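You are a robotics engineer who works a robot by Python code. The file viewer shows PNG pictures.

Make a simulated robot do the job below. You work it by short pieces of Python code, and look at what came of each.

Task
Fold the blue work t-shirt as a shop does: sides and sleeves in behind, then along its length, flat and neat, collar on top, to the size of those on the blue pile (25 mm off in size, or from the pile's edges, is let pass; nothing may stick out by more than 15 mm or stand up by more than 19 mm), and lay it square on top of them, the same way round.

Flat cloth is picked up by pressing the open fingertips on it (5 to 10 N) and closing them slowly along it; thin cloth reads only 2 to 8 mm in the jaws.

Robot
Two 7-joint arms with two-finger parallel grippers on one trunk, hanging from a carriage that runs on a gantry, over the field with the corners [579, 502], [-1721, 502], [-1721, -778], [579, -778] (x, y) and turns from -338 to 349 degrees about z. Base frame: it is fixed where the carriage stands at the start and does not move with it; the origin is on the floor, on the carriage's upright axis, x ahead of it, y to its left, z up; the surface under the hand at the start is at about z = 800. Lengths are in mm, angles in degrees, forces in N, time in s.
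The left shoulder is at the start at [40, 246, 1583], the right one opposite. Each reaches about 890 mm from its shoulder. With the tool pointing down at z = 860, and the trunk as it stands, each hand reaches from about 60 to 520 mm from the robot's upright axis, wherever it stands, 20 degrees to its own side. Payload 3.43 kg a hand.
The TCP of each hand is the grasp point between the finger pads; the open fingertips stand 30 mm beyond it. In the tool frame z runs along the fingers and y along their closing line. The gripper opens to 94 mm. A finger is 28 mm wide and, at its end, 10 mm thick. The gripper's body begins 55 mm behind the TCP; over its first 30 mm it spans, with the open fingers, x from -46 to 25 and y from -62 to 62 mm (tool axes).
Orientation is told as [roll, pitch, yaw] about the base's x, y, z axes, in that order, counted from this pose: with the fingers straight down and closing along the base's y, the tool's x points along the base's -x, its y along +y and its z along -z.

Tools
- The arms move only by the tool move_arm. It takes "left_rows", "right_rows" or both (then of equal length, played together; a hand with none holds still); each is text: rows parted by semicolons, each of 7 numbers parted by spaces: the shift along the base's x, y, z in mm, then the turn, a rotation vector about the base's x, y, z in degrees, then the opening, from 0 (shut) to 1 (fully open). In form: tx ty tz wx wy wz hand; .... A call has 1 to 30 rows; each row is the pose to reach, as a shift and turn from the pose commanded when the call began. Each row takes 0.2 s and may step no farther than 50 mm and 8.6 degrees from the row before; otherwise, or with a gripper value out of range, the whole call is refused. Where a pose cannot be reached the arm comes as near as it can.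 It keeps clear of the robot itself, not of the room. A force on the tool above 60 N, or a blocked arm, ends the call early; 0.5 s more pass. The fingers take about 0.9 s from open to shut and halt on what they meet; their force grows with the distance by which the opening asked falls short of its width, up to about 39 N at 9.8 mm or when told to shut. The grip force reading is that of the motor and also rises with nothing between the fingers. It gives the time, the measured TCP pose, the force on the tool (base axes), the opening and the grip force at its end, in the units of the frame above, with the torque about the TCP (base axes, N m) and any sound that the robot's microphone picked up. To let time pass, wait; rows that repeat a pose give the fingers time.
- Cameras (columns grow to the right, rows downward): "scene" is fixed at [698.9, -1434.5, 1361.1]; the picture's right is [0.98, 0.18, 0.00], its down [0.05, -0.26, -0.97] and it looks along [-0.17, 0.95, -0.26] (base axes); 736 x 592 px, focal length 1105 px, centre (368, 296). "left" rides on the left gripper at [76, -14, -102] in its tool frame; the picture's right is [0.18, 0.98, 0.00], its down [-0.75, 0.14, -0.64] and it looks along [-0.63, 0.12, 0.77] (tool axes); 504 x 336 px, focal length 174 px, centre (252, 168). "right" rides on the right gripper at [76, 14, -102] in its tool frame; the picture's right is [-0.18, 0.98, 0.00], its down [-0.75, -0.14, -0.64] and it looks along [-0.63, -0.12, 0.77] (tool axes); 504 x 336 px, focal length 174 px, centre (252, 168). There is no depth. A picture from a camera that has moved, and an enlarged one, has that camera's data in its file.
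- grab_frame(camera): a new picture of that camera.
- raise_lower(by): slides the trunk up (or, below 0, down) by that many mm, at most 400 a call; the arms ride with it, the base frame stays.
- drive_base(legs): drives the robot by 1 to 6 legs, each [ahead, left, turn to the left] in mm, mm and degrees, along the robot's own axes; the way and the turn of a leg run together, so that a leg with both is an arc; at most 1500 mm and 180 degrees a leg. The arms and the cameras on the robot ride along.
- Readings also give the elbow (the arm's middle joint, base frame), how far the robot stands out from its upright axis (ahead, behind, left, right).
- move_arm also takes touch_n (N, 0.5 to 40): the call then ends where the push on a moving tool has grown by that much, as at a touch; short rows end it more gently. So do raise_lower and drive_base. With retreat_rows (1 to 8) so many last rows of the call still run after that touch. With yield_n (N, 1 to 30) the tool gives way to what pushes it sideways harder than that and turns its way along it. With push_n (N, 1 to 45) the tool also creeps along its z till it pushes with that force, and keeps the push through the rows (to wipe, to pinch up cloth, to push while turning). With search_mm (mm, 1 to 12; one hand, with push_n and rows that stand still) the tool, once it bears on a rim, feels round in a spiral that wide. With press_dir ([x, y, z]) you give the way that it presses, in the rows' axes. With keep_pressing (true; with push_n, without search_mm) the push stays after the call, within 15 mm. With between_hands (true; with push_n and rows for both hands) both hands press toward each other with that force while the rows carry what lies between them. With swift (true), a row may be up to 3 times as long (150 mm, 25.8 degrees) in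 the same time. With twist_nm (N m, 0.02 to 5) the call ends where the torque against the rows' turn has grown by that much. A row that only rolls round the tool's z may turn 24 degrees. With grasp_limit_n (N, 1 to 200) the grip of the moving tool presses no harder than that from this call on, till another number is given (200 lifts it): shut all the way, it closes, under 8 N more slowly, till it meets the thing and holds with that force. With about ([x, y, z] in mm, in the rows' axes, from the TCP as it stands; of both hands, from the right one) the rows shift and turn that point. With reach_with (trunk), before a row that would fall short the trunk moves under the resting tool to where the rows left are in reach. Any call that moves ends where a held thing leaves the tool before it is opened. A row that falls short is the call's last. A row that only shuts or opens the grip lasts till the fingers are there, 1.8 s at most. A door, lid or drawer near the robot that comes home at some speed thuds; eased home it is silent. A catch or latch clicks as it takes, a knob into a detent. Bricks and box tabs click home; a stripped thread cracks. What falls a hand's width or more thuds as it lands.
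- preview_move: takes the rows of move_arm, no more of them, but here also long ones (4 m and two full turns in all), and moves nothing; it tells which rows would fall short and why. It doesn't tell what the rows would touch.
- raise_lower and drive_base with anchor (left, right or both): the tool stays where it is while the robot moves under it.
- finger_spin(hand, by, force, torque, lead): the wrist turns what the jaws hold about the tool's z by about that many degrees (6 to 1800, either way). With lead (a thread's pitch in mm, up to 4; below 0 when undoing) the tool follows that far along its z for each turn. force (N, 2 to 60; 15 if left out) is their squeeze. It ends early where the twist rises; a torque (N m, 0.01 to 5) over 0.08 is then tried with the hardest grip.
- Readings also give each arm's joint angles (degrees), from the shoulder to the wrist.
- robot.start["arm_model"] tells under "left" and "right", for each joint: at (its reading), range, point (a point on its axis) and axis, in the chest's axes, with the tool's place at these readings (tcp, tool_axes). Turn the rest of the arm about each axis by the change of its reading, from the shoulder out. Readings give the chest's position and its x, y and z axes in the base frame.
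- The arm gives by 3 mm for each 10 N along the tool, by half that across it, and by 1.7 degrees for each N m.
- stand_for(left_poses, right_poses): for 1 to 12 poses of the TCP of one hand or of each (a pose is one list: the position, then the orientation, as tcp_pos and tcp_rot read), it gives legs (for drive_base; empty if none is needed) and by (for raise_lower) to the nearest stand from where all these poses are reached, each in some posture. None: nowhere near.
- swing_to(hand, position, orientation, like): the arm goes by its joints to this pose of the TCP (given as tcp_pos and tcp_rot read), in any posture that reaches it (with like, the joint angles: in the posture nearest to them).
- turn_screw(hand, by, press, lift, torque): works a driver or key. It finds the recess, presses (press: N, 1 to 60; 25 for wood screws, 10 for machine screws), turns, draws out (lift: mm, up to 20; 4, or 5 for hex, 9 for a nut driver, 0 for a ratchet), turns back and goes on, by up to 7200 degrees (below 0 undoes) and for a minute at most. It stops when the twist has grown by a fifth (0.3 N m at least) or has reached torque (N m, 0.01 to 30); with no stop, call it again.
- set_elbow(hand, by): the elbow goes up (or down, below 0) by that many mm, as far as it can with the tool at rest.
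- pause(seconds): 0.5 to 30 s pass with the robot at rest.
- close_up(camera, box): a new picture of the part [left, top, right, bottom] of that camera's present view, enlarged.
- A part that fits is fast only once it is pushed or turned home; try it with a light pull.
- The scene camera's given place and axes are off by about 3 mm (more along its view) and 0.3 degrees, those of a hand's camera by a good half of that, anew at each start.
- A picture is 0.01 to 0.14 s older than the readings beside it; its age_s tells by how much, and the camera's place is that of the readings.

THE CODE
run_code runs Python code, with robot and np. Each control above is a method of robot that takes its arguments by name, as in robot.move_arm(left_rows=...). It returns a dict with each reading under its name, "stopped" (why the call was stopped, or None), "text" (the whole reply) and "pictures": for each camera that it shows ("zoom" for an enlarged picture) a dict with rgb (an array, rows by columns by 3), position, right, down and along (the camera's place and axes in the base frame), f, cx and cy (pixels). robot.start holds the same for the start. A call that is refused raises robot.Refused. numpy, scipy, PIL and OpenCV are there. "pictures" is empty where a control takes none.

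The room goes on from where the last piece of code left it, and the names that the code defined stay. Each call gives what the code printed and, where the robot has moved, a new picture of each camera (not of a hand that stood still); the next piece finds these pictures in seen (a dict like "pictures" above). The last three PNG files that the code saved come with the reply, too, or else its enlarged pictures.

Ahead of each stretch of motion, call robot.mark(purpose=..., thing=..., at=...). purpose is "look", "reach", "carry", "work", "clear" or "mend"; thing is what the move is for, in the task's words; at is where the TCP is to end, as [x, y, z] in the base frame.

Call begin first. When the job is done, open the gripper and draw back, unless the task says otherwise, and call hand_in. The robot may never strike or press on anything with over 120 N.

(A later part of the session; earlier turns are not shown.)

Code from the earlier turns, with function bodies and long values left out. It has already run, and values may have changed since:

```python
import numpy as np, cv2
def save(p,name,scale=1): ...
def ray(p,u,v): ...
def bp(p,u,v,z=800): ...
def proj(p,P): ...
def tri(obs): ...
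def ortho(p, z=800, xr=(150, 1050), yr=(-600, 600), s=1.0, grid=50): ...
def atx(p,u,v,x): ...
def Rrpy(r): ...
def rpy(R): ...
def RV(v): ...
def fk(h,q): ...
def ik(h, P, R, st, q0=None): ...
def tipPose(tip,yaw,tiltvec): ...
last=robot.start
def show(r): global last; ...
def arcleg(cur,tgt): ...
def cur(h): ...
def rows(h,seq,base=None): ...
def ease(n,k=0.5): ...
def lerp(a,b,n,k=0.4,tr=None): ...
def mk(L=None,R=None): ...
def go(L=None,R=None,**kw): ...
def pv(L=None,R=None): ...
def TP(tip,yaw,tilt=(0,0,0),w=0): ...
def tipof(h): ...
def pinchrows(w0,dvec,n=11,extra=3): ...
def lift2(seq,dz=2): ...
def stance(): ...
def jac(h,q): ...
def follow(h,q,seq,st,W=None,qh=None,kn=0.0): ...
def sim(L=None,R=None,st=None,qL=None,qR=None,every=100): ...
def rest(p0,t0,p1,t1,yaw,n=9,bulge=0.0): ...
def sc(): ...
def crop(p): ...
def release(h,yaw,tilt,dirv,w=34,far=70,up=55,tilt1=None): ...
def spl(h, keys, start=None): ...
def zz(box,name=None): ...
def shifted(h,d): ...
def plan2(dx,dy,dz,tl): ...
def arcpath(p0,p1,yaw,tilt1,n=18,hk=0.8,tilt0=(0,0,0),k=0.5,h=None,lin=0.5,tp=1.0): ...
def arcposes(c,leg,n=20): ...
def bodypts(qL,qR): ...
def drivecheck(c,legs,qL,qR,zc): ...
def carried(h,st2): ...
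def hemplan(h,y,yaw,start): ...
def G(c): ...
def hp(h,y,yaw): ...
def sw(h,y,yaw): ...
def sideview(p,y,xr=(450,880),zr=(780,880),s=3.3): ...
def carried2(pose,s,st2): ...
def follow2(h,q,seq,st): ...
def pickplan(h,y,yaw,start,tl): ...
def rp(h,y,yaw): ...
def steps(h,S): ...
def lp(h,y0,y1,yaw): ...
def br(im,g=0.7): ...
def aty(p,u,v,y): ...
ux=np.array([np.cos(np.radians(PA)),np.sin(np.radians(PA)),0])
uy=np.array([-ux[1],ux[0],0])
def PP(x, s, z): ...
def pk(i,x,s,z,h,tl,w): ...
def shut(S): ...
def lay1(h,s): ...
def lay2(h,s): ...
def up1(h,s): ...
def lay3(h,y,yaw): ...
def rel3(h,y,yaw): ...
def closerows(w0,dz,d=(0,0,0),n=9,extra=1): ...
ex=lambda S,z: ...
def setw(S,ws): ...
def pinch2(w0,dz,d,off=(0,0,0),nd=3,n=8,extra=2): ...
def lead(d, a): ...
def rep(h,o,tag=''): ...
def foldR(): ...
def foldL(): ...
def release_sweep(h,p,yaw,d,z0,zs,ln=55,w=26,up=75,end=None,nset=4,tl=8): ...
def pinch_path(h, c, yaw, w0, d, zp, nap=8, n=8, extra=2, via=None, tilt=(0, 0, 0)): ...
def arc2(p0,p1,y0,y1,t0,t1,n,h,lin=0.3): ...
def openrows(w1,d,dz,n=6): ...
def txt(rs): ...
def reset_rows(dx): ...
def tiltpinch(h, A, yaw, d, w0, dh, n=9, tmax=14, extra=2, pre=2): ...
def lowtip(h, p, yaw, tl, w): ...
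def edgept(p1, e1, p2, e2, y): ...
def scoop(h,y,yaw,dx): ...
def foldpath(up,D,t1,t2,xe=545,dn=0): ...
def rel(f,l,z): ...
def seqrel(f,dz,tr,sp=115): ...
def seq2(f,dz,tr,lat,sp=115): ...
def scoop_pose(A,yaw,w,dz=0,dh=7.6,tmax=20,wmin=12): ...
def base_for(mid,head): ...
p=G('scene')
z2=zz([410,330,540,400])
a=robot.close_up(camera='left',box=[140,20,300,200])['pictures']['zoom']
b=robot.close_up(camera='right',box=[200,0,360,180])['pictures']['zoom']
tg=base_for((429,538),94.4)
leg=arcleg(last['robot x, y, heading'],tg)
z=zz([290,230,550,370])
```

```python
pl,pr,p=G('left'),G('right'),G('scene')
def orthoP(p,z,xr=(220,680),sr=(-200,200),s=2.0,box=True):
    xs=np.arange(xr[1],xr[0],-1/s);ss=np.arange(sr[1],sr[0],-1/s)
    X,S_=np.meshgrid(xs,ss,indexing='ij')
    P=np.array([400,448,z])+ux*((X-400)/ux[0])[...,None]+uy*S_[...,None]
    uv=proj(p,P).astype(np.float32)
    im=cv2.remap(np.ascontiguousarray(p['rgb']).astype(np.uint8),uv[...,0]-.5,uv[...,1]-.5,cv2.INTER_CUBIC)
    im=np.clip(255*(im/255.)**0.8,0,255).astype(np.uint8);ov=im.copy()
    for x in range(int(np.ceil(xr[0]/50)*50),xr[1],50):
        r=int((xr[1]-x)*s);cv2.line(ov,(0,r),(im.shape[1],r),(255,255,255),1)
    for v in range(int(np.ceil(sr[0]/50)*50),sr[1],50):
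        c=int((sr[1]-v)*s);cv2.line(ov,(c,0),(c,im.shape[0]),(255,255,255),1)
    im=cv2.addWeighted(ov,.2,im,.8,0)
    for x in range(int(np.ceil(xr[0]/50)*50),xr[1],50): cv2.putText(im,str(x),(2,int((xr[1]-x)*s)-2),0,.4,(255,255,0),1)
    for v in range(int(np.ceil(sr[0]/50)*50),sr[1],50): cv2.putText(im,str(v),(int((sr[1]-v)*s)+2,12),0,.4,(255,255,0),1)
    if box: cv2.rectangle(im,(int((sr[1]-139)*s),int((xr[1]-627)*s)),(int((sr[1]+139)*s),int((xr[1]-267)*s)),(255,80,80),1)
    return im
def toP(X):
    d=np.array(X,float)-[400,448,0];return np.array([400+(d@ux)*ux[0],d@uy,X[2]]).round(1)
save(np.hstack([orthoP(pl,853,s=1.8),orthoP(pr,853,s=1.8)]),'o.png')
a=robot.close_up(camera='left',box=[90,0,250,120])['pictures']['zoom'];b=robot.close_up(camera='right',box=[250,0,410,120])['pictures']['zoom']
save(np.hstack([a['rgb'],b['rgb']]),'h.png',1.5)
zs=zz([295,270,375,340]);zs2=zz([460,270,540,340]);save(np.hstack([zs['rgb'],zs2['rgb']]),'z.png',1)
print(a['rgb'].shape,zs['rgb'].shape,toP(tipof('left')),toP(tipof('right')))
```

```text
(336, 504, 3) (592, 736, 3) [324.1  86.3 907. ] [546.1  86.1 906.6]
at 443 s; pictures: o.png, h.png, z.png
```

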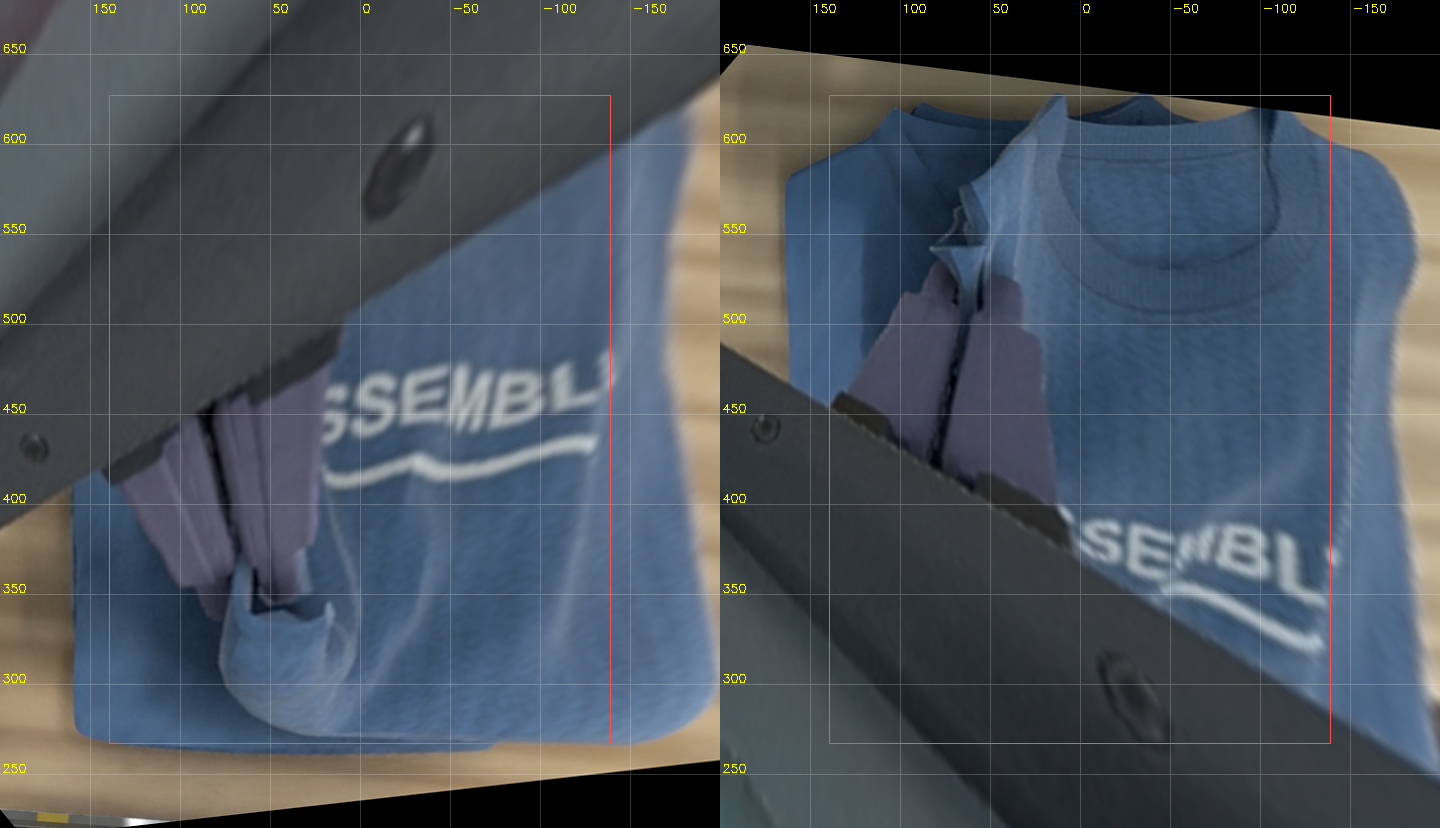

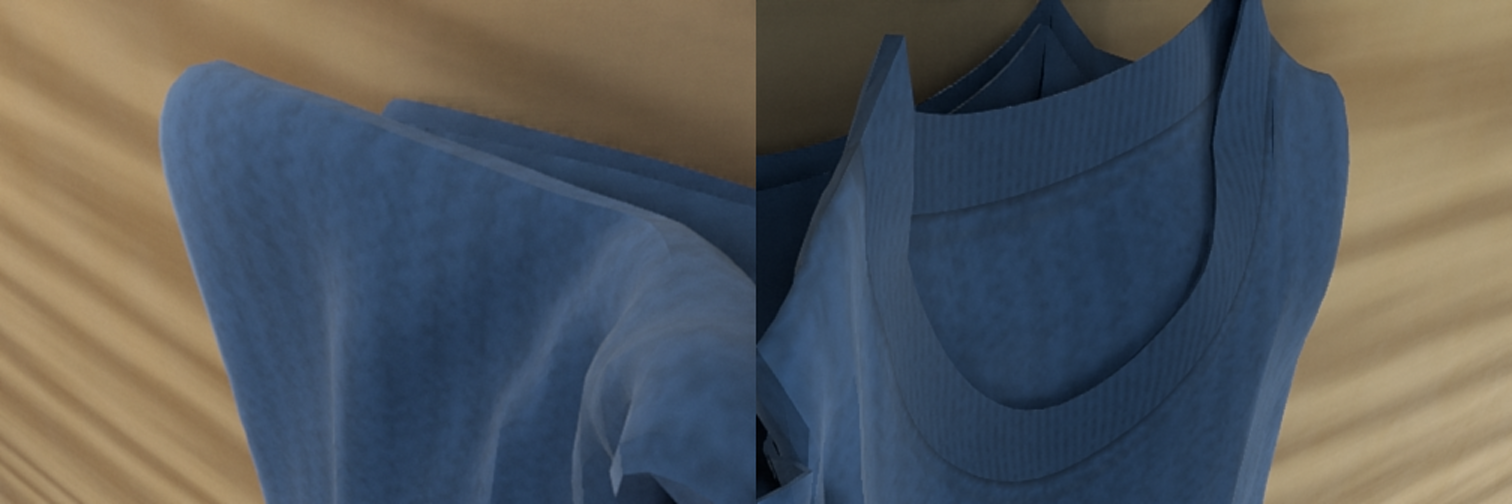

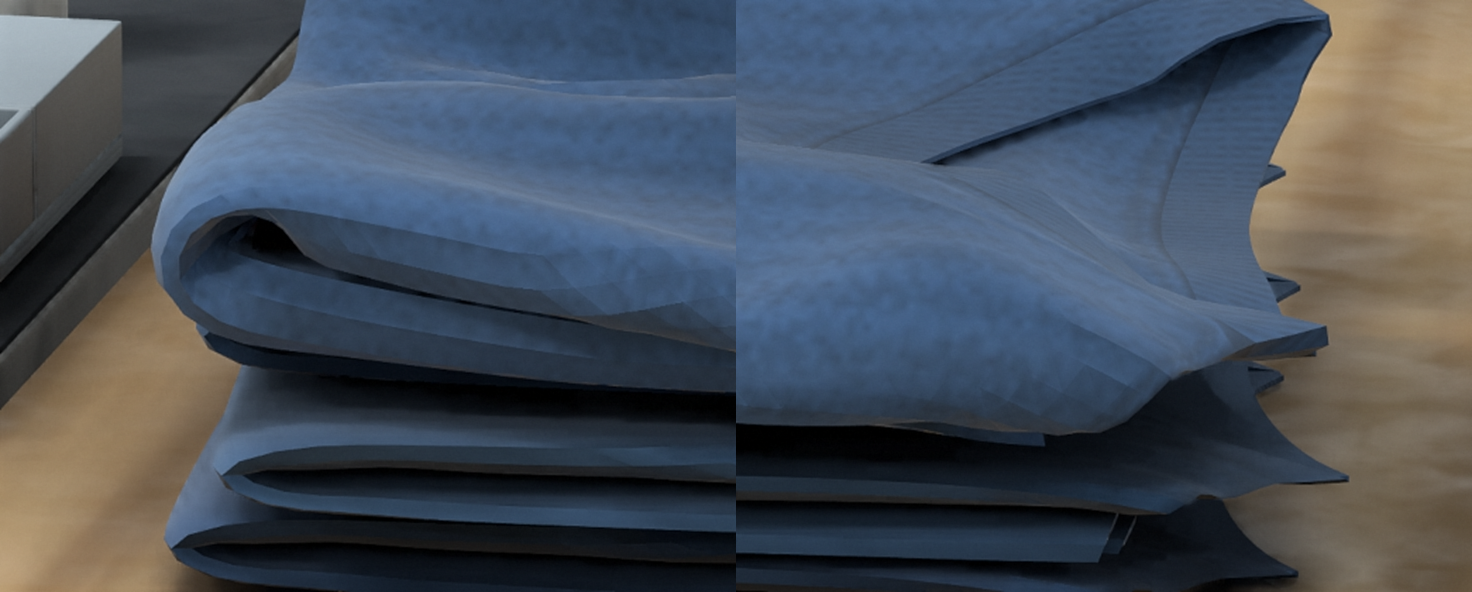

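```python
def laypath(dz=0):
    S={}
    for h,px,yaw in (('left',322,4),('right',544,184)):
        tv=lambda a:tuple(-a*ux)
        st0=cur(h);st0=(st0[0],st0[1],0)
        S[h]=shut(spl(h,[(9,PP(px,124,863+dz),yaw,tv(38),0)]))
    return S
S=laypath(40);ok='every row' in pv(S['left'],S['right'])
if ok:
    robot.mark(purpose='carry',thing='folded blue work t-shirt: lay it down on the blue pile',at=(S['right'][-1][0]-[0,0,40]).round().tolist())
    show(robot.raise_lower(by=-40))
    S=laypath(0)
    if 'every row' in pv(S['left'],S['right']):
        go(S['left'],S['right'])
    print(toP(tipof('left')),toP(tipof('right')))
    pl,pr=G('left'),G('right')
    z=zz([290,230,550,370]); save(z,'z.png',1.4)
    save(np.hstack([orthoP(pl,853,s=1.8),orthoP(pr,853,s=1.8)]),'o.png')
```

```text
every row is in reach
t 443.5 stopped None base [366.2, 284.3, 94.0] chest [368.4, 284.1, 1555.2]
  left [317.5, 547.7, 893.6] [-32.6, 0.3, 3.6] F [1.7, 2.3, 4.3] w 7.6 g 23.8 q [19.4, -8.1, -20.3, 35.0, -73.2, -79.0, 1.4] el [168.0, 447.0, 1250.0]
  right [538.8, 563.2, 894.4] [32.3, 0.4, -176.3] F [-1.6, 0.8, 9.5] w 7.6 g 19.9 q [1.1, -5.1, 10.1, 64.0, -56.7, -101.8, -38.8] el [583.0, 377.0, 1218.0]
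every row is in reach
t 446.2 stopped None base [366.2, 284.2, 94.0] chest [368.6, 282.9, 1555.2]
  left [312.8, 579.8, 886.6] [-38.3, 0.0, 3.8] F [2.2, -4.4, 7.0] w 7.6 g 23.9 q [30.2, -11.8, -13.9, 14.2, -50.3, -79.1, -24.5] el [182.0, 503.0, 1285.0]
  right [534.7, 594.8, 886.4] [38.9, 0.0, -175.9] F [-1.2, -9.6, 11.9] w 8.0 g 21.3 q [12.8, -3.2, 8.2, 45.7, -50.4, -100.8, -42.7] el [589.0, 446.0, 1232.0]
[322.3 119.  863.1] [544.3 118.2 863.1]
at 448 s; pictures: scene, right, left, z.png, o.png
```

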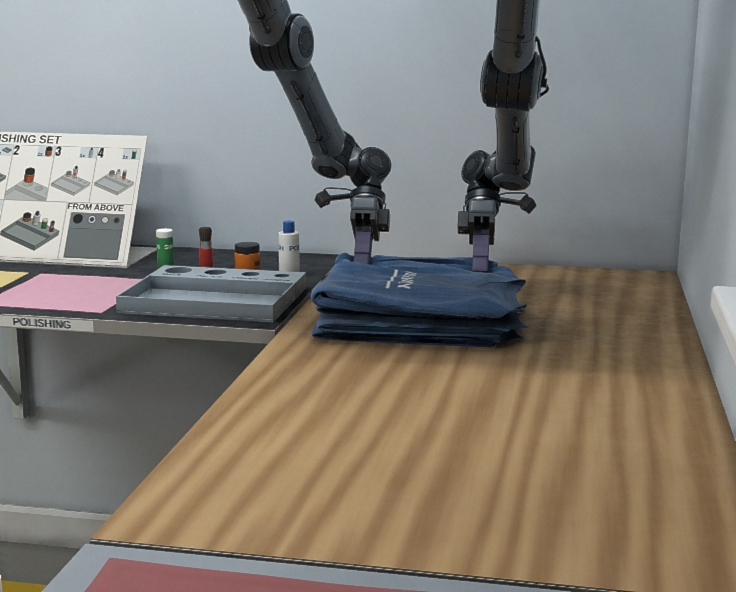

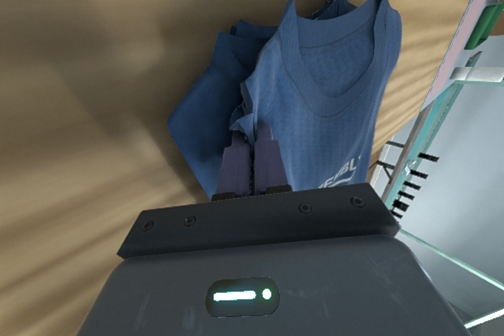

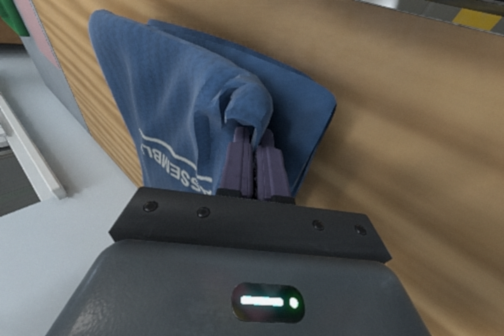

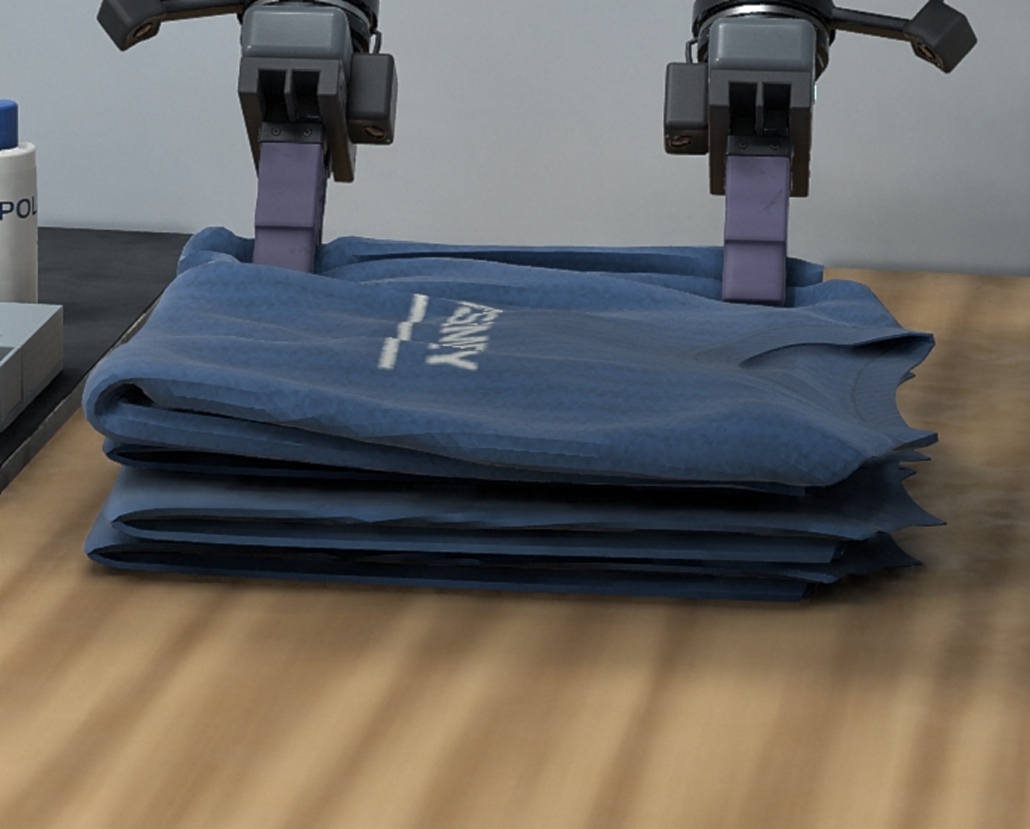

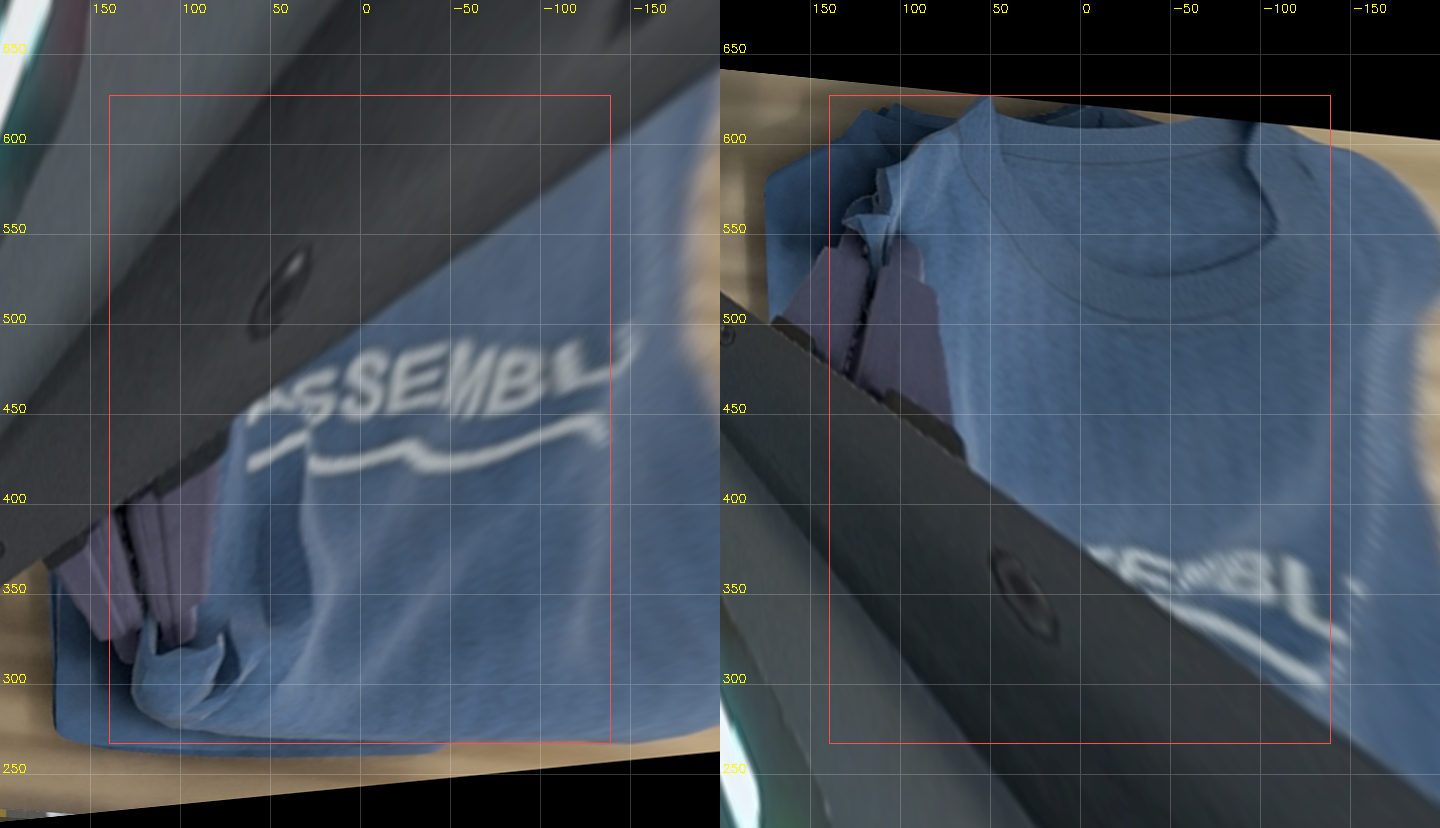

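```python
def rayP(p,u,v,zs):
    return [toP(bp(p,u,v,z=z)).tolist() for z in zs]
a=robot.close_up(camera='left',box=[70,0,250,120])['pictures']['zoom'];b=robot.close_up(camera='right',box=[280,0,460,120])['pictures']['zoom']
c=robot.close_up(camera='left',box=[190,40,370,160])['pictures']['zoom'];d=robot.close_up(camera='right',box=[150,40,330,160])['pictures']['zoom']
def gam(im,g=0.7): return np.clip(255*(im/255.)**g,0,255).astype(np.uint8)
save(gam(np.vstack([np.hstack([a['rgb'],b['rgb']]),np.hstack([c['rgb'],d['rgb']])])),'h.png',1.5)
zs=zz([295,265,375,335]);zs2=zz([460,265,540,335]);save(gam(np.hstack([zs['rgb'],zs2['rgb']])),'z.png',1)
```

```text
at 450 s; pictures: h.png, z.png
```

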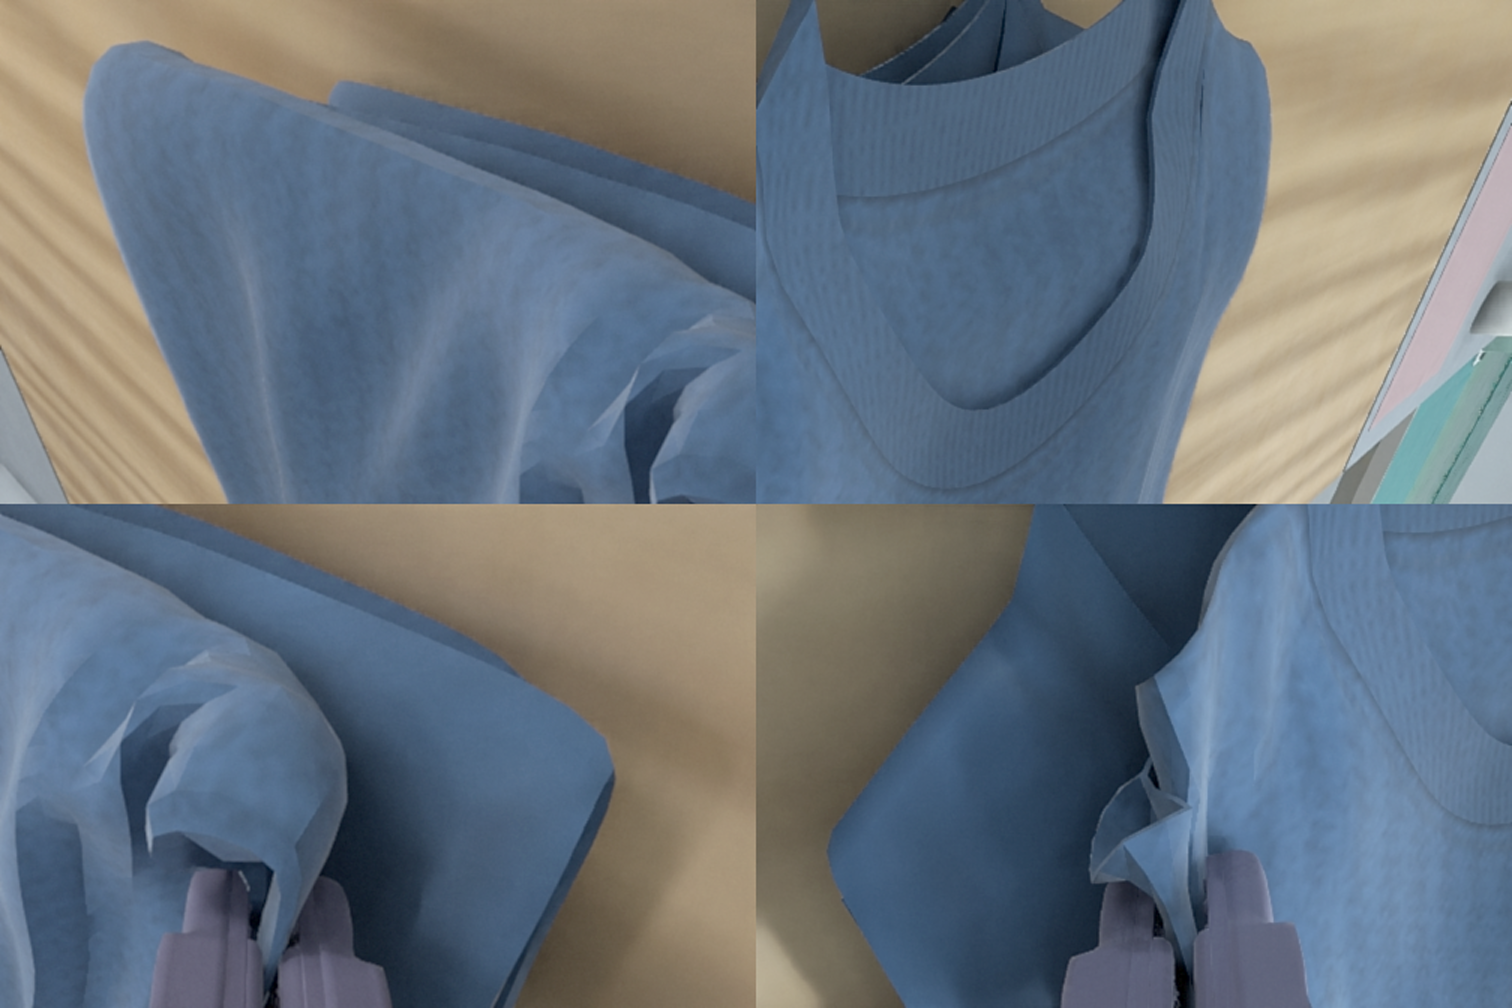

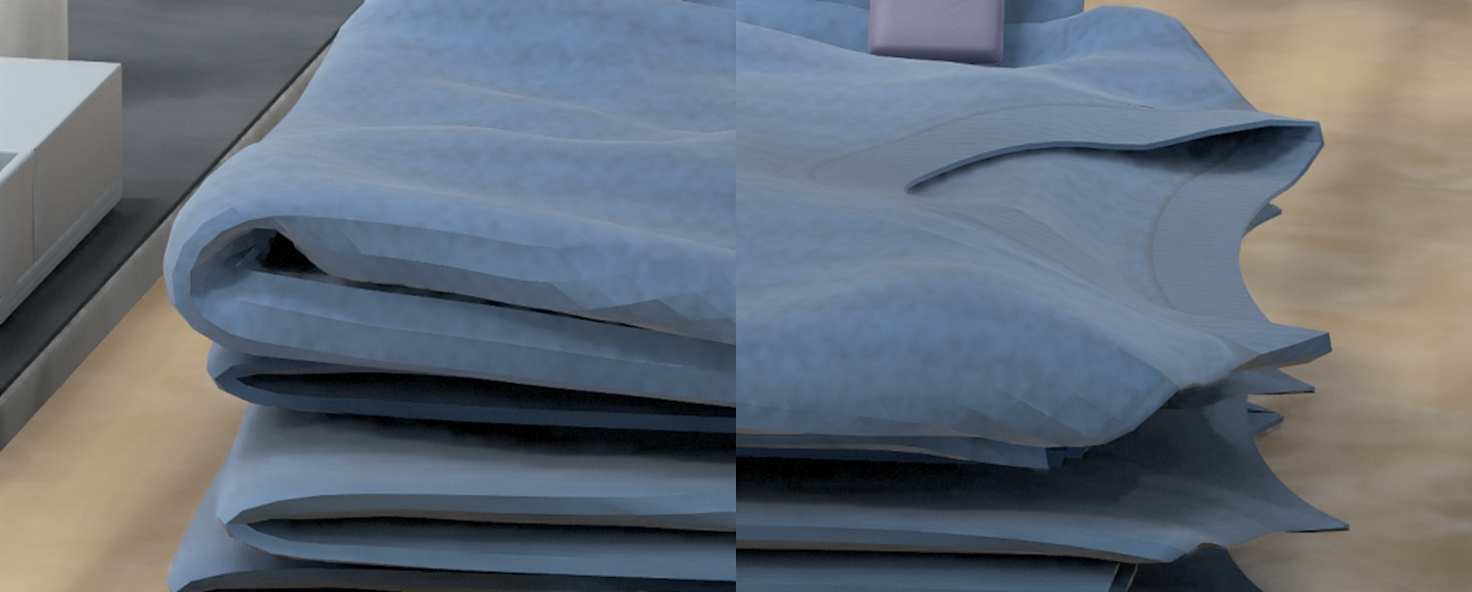

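```python
for nm,obs in (('pkg near nose',[(zs,182,305),(a,146/1.5,43/1.5)]),('pkg near shoulder',[(zs2,444,385),(b,494/1.5,42/1.5)]),('pkg far collar tip',[(zs2,584,125),(b,60/1.5,0)])):
    X,e=tri(obs);print(nm,toP(X),e)
print('T near nose',rayP(zs,215,385,(838,842,846)))
print('M near nose',rayP(zs,222,522,(821,825,829)))
print('T near tip',rayP(zs2,578,390,(844,848,852)))
print('T far nose',rayP(c,612/1.5,(775-504)/1.5,(838,842,846)))
print('T far shoulder',rayP(d,(829-756)/1.5,(855-504)/1.5,(844,848)))
print('pkg near silhouette L',[rayP(a,u/1.5,v/1.5,(875,885)) for u,v in ((85,120),(150,320),(228,500))])
print('pkg near silhouette R',[rayP(b,(u-756)/1.5,v/1.5,(865,875)) for u,v in ((1270,130),(1235,290),(1165,500))])
print('pkg near top edge scene',[rayP(zs,u,v,(875,885)) for u,v in ((280,220),(500,255),(730,300))])
print('pkg near bottom edge scene',[rayP(zs,u,v,(850,854)) for u,v in ((280,360),(500,385),(730,405))],[rayP(zs2,u,v,(850,854)) for u,v in ((10,435),(200,435),(350,447))])
```

```text
pkg near nose [ 269.1 -113.1  866.9] [array([-19.4,  -2.6]), array([ 5.5, 12.7])]
pkg near shoulder [ 600.7 -121.6  862.6] [array([-7.8, -0.7]), array([ 0.9, -4.7])]
pkg far collar tip [630.   67.7 868.1] [array([-18.3,   1. ]), array([  0.6, -23.3])]
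T near nose [[272.9, -71.4, 838.0], [275.1, -85.4, 842.0], [277.3, -99.4, 846.0]]
M near nose [[280.5, -112.3, 821.0], [282.6, -125.5, 825.0], [284.7, -138.7, 829.0]]
T near tip [[630.5, -56.3, 844.0], [630.0, -70.6, 848.0], [629.5, -84.8, 852.0]]
T far nose [[278.2, 167.5, 838.0], [277.2, 168.2, 842.0], [276.2, 169.0, 846.0]]
T far shoulder [[577.7, 174.1, 844.0], [578.9, 174.6, 848.0]]
pkg near silhouette L [[[289.8, -156.8, 875.0], [285.3, -122.3, 885.0]], [[347.8, -156.5, 875.0], [337.6, -121.9, 885.0]], [[408.5, -133.2, 875.0], [392.3, -100.9, 885.0]]]
pkg near silhouette R [[[574.3, -149.4, 865.0], [578.4, -118.4, 875.0]], [[525.3, -160.5, 865.0], [533.9, -128.5, 875.0]], [[446.0, -151.7, 865.0], [461.8, -120.4, 875.0]]]
pkg near top edge scene [[[287.6, -77.1, 875.0], [293.3, -114.5, 885.0]], [[335.5, -99.4, 875.0], [340.3, -136.4, 885.0]], [[384.9, -128.4, 875.0], [388.6, -164.8, 885.0]]]
pkg near bottom edge scene [[[289.8, -93.5, 850.0], [291.9, -107.6, 854.0]], [[336.4, -107.0, 850.0], [338.2, -121.0, 854.0]], [[383.7, -116.4, 850.0], [385.1, -130.3, 854.0]]] [[[517.9, -123.0, 850.0], [518.3, -136.9, 854.0]], [[555.0, -118.8, 850.0], [555.1, -132.7, 854.0]], [[584.4, -124.1, 850.0], [584.2, -137.9, 854.0]]]
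at 450 s; pictures: none, as the robot has not moved
```

```python
tv=lambda a:tuple(-a*ux)
def pull(ds=0,dz=0,t1=36,t2=36,rel_=True):
    S={}
    for h,px,yaw,s1 in (('left',321,4,146),('right',543,184,152)):
        k=[(3,PP(px,123-ds,885+dz),yaw,tv(t1),0),(9,PP(px,s1-5-ds,888+dz),yaw,tv(t2),0),(13,PP(px,s1-ds,876+dz),yaw,tv(t2),0)]
        if rel_: k+=[(16,PP(px,s1+8-ds,884+dz),yaw,tv(t2),0),(20,PP(px,s1+50-ds,915+dz),yaw,tv(t2-12),0)]
        S[h]=shut(spl(h,k))
    return S
for t in (38,34,30,26):
    S=pull(t1=(38+t)/2,t2=t);print(t,robot.preview_move(**mk(S['left'],S['right']))['text'][:200])
```

```text
38 every row is in reach
34 every row is in reach
30 every row is in reach
26 every row is in reach
at 450 s; pictures: scene
```

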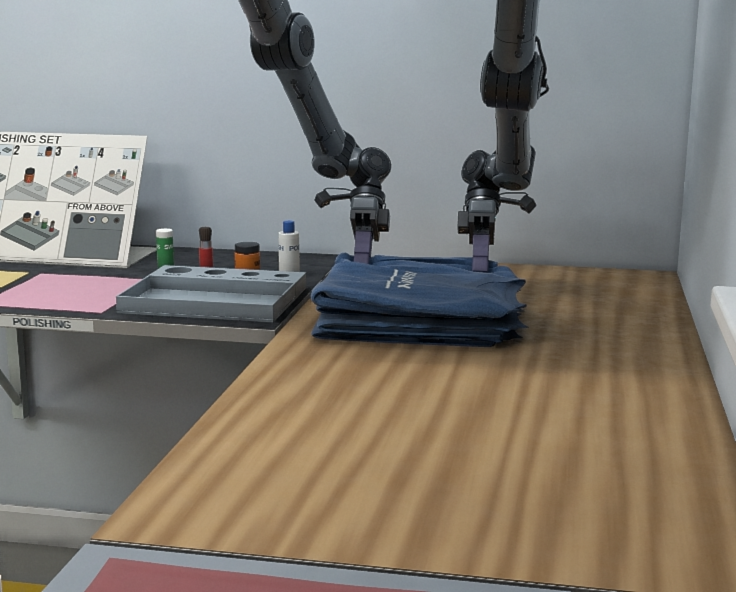

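```python
S={}
for h,px,yaw,s1 in (('left',321,4,143),('right',543,184,149)):
    S[h]=shut(spl(h,[(3,PP(px,121,888),yaw,tv(38),0),(9,PP(px,s1-4,890),yaw,tv(37),0),(12,PP(px,s1,883),yaw,tv(37),0)]))
if 'every row' in pv(S['left'],S['right']):
    robot.mark(purpose='carry',thing='folded blue work t-shirt: draw it taut and flush on the pile',at=S['right'][-1][0].round().tolist())
    go(S['left'],S['right'])
    print(toP(tipof('left')),toP(tipof('right')))
    pl,pr=G('left'),G('right')
    z=zz([290,230,550,370]); save(z,'z.png',1.4)
    save(np.hstack([orthoP(pl,850,sr=(-170,230),s=1.8),orthoP(pr,850,sr=(-170,230),s=1.8)]),'o.png')
    zs=zz([295,265,375,335]);zs2=zz([460,265,540,335]);save(gam(np.hstack([zs['rgb'],zs2['rgb']])),'z2.png',1)
```

```text
every row is in reach
t 452.6 stopped None base [366.2, 284.2, 94.0] chest [368.4, 283.4, 1555.2]
  left [309.2, 605.1, 906.0] [-36.9, 0.0, 4.4] F [0.6, -1.5, 1.0] w 7.2 g 23.0 q [32.5, -11.4, -12.6, 15.0, -55.7, -80.4, -19.6] el [178.0, 514.0, 1293.0]
  right [530.7, 627.1, 904.9] [36.2, 0.1, -176.0] F [-0.5, -1.0, 3.7] w 7.6 g 19.1 q [14.9, -4.0, 9.4, 47.4, -50.8, -102.6, -42.5] el [584.0, 457.0, 1236.0]
[320.7 145.  882. ] [542.6 151.8 880.7]
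at 453 s; pictures: scene, right, left, z.png, o.png, z2.png
```

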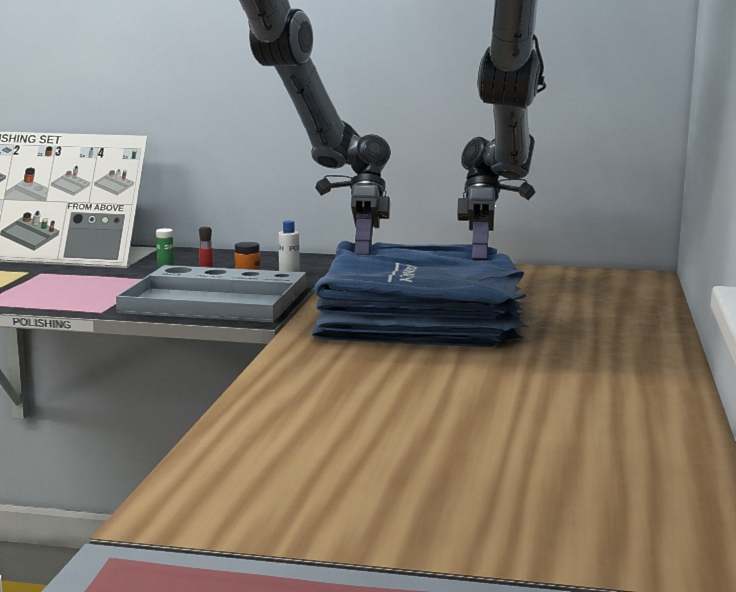

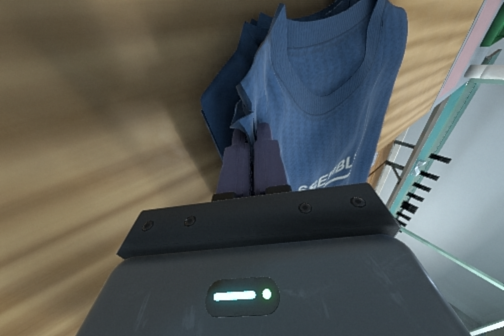

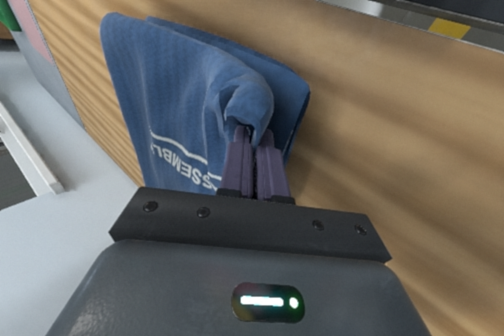

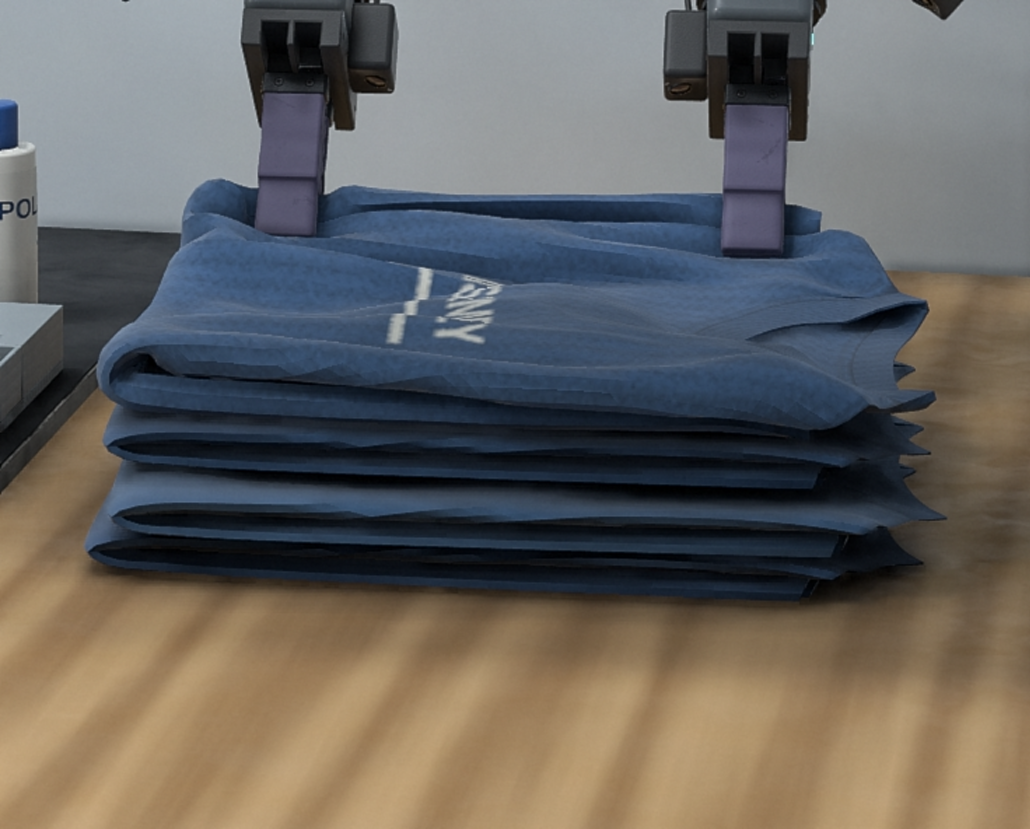

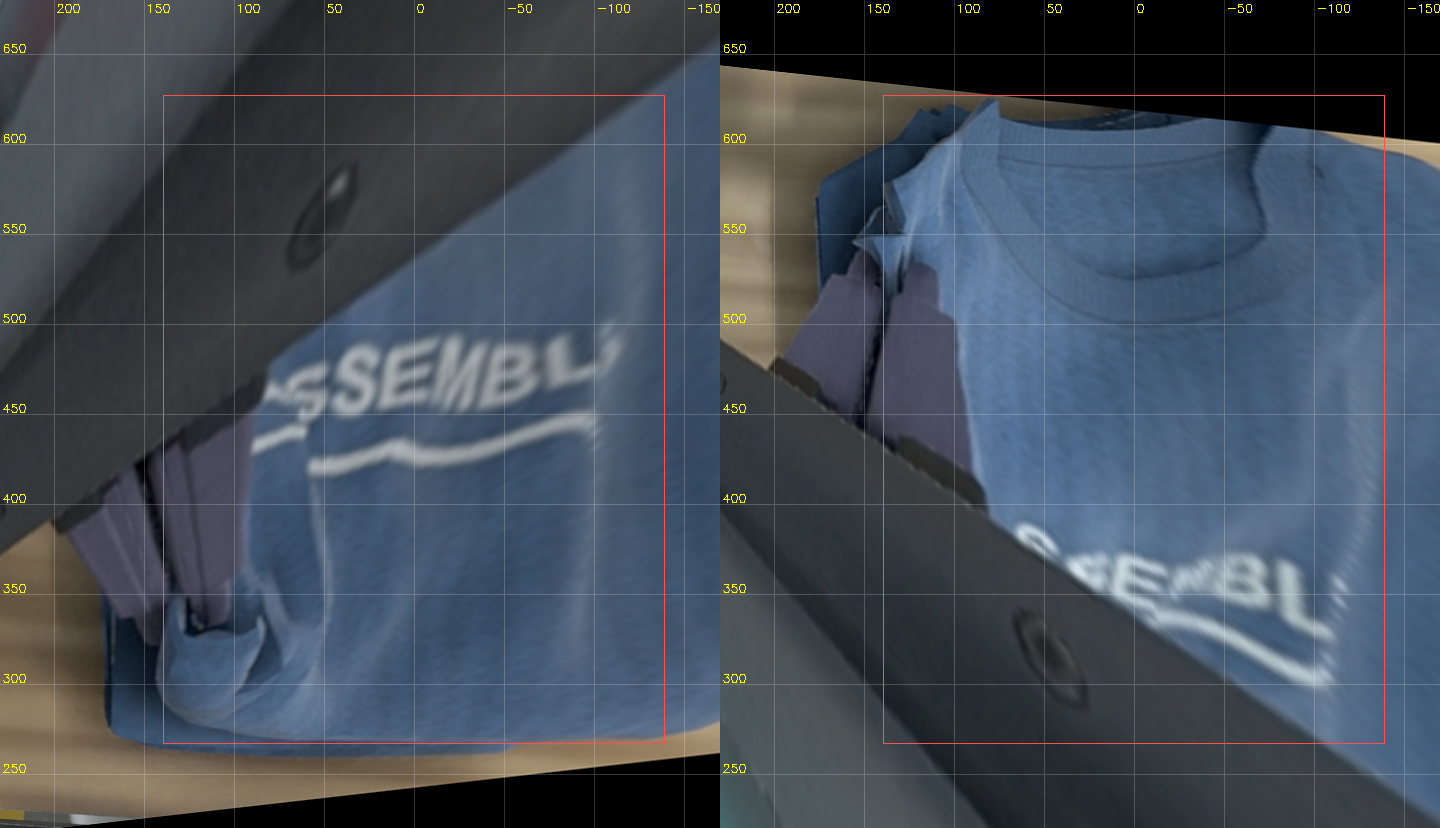

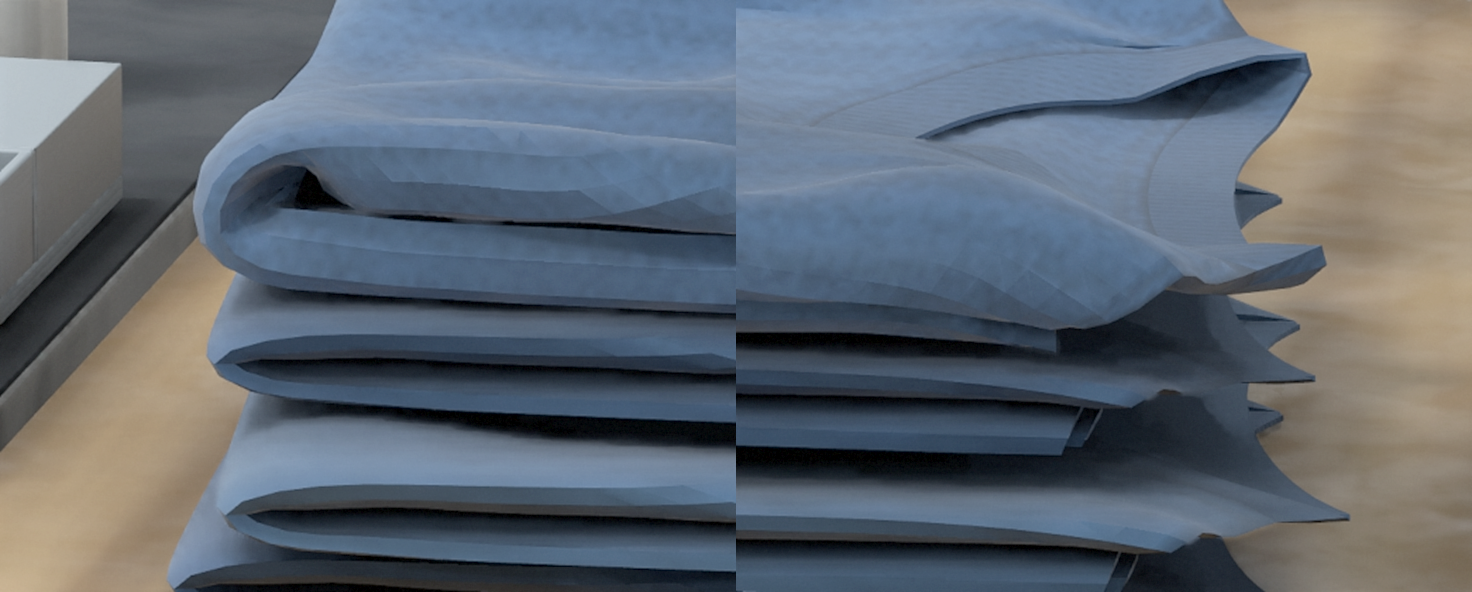

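```python
p=G('scene')
print('T nose now/orig',toP(bp(p,316.6,307.3,z=846)),toP(bp(p,312.5,312.3,z=846)))
print('T tip now/orig',toP(bp(p,524.8,309.7,z=851)),toP(bp(p,524.8,315.7,z=851)))
S={}
for h,px,yaw in (('left',321,4),('right',543,184)):
    s0=toP(tipof(h))[1];z0=tipof(h)[2]
    S[h]=setw(spl(h,[(3,PP(px,s0+1,z0),yaw,tv(36),24),(6,PP(px,s0+20,z0),yaw,tv(33),26),(9,PP(px,s0+50,z0+2),yaw,tv(28),26),(12,PP(px,222,z0+8),yaw,tv(24),26)]),[24,24,24])
ext={h:S[h]+shut(spl(h,[(6,PP(px,205,838),yaw,tv(24),0),(12,PP(px,150,838),yaw,tv(24),0)],start=S[h][-1])) for h,px,yaw in (('left',321,4),('right',543,184))}
pv(ext['left'],ext['right'])
if 'every row' in pv(S['left'],S['right']):
    robot.mark(purpose='clear',thing='folded blue work t-shirt: let go on the pile',at=S['right'][-1][0].round().tolist())
    go(S['left'],S['right'])
    print(toP(tipof('left')),toP(tipof('right')))
    pl,pr=G('left'),G('right')
    z=zz([290,230,550,370]); save(z,'z.png',1.4)
    save(np.hstack([orthoP(pl,850,sr=(-170,230),s=1.8),orthoP(pr,850,sr=(-170,230),s=1.8)]),'o.png')
```

```text
T nose now/orig [273.6 -79.2 846. ] [ 271.6 -111.2  846. ]
T tip now/orig [629.8 -72.4 851. ] [ 628.9 -109.6  851. ]
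every row is in reach
every row is in reach
t 455.6 stopped None base [366.2, 284.2, 94.0] chest [368.4, 283.4, 1555.2]
  left [304.5, 676.0, 916.7] [-23.8, 0.2, 3.8] F [1.7, -0.7, 1.4] w 25.2 g 0.1 q [33.4, -9.5, -20.7, 24.0, -53.5, -75.0, -18.7] el [171.0, 517.0, 1294.0]
  right [526.9, 691.6, 916.1] [24.1, -0.4, -176.0] F [-0.6, 0.1, 0.3] w 24.4 g 0.0 q [17.7, -1.1, 3.0, 50.3, -49.6, -93.1, -41.9] el [596.0, 474.0, 1242.0]
[320.7 222.  889.3] [543.  221.9 888.7]
at 456 s; pictures: scene, right, left, z.png, o.png
```

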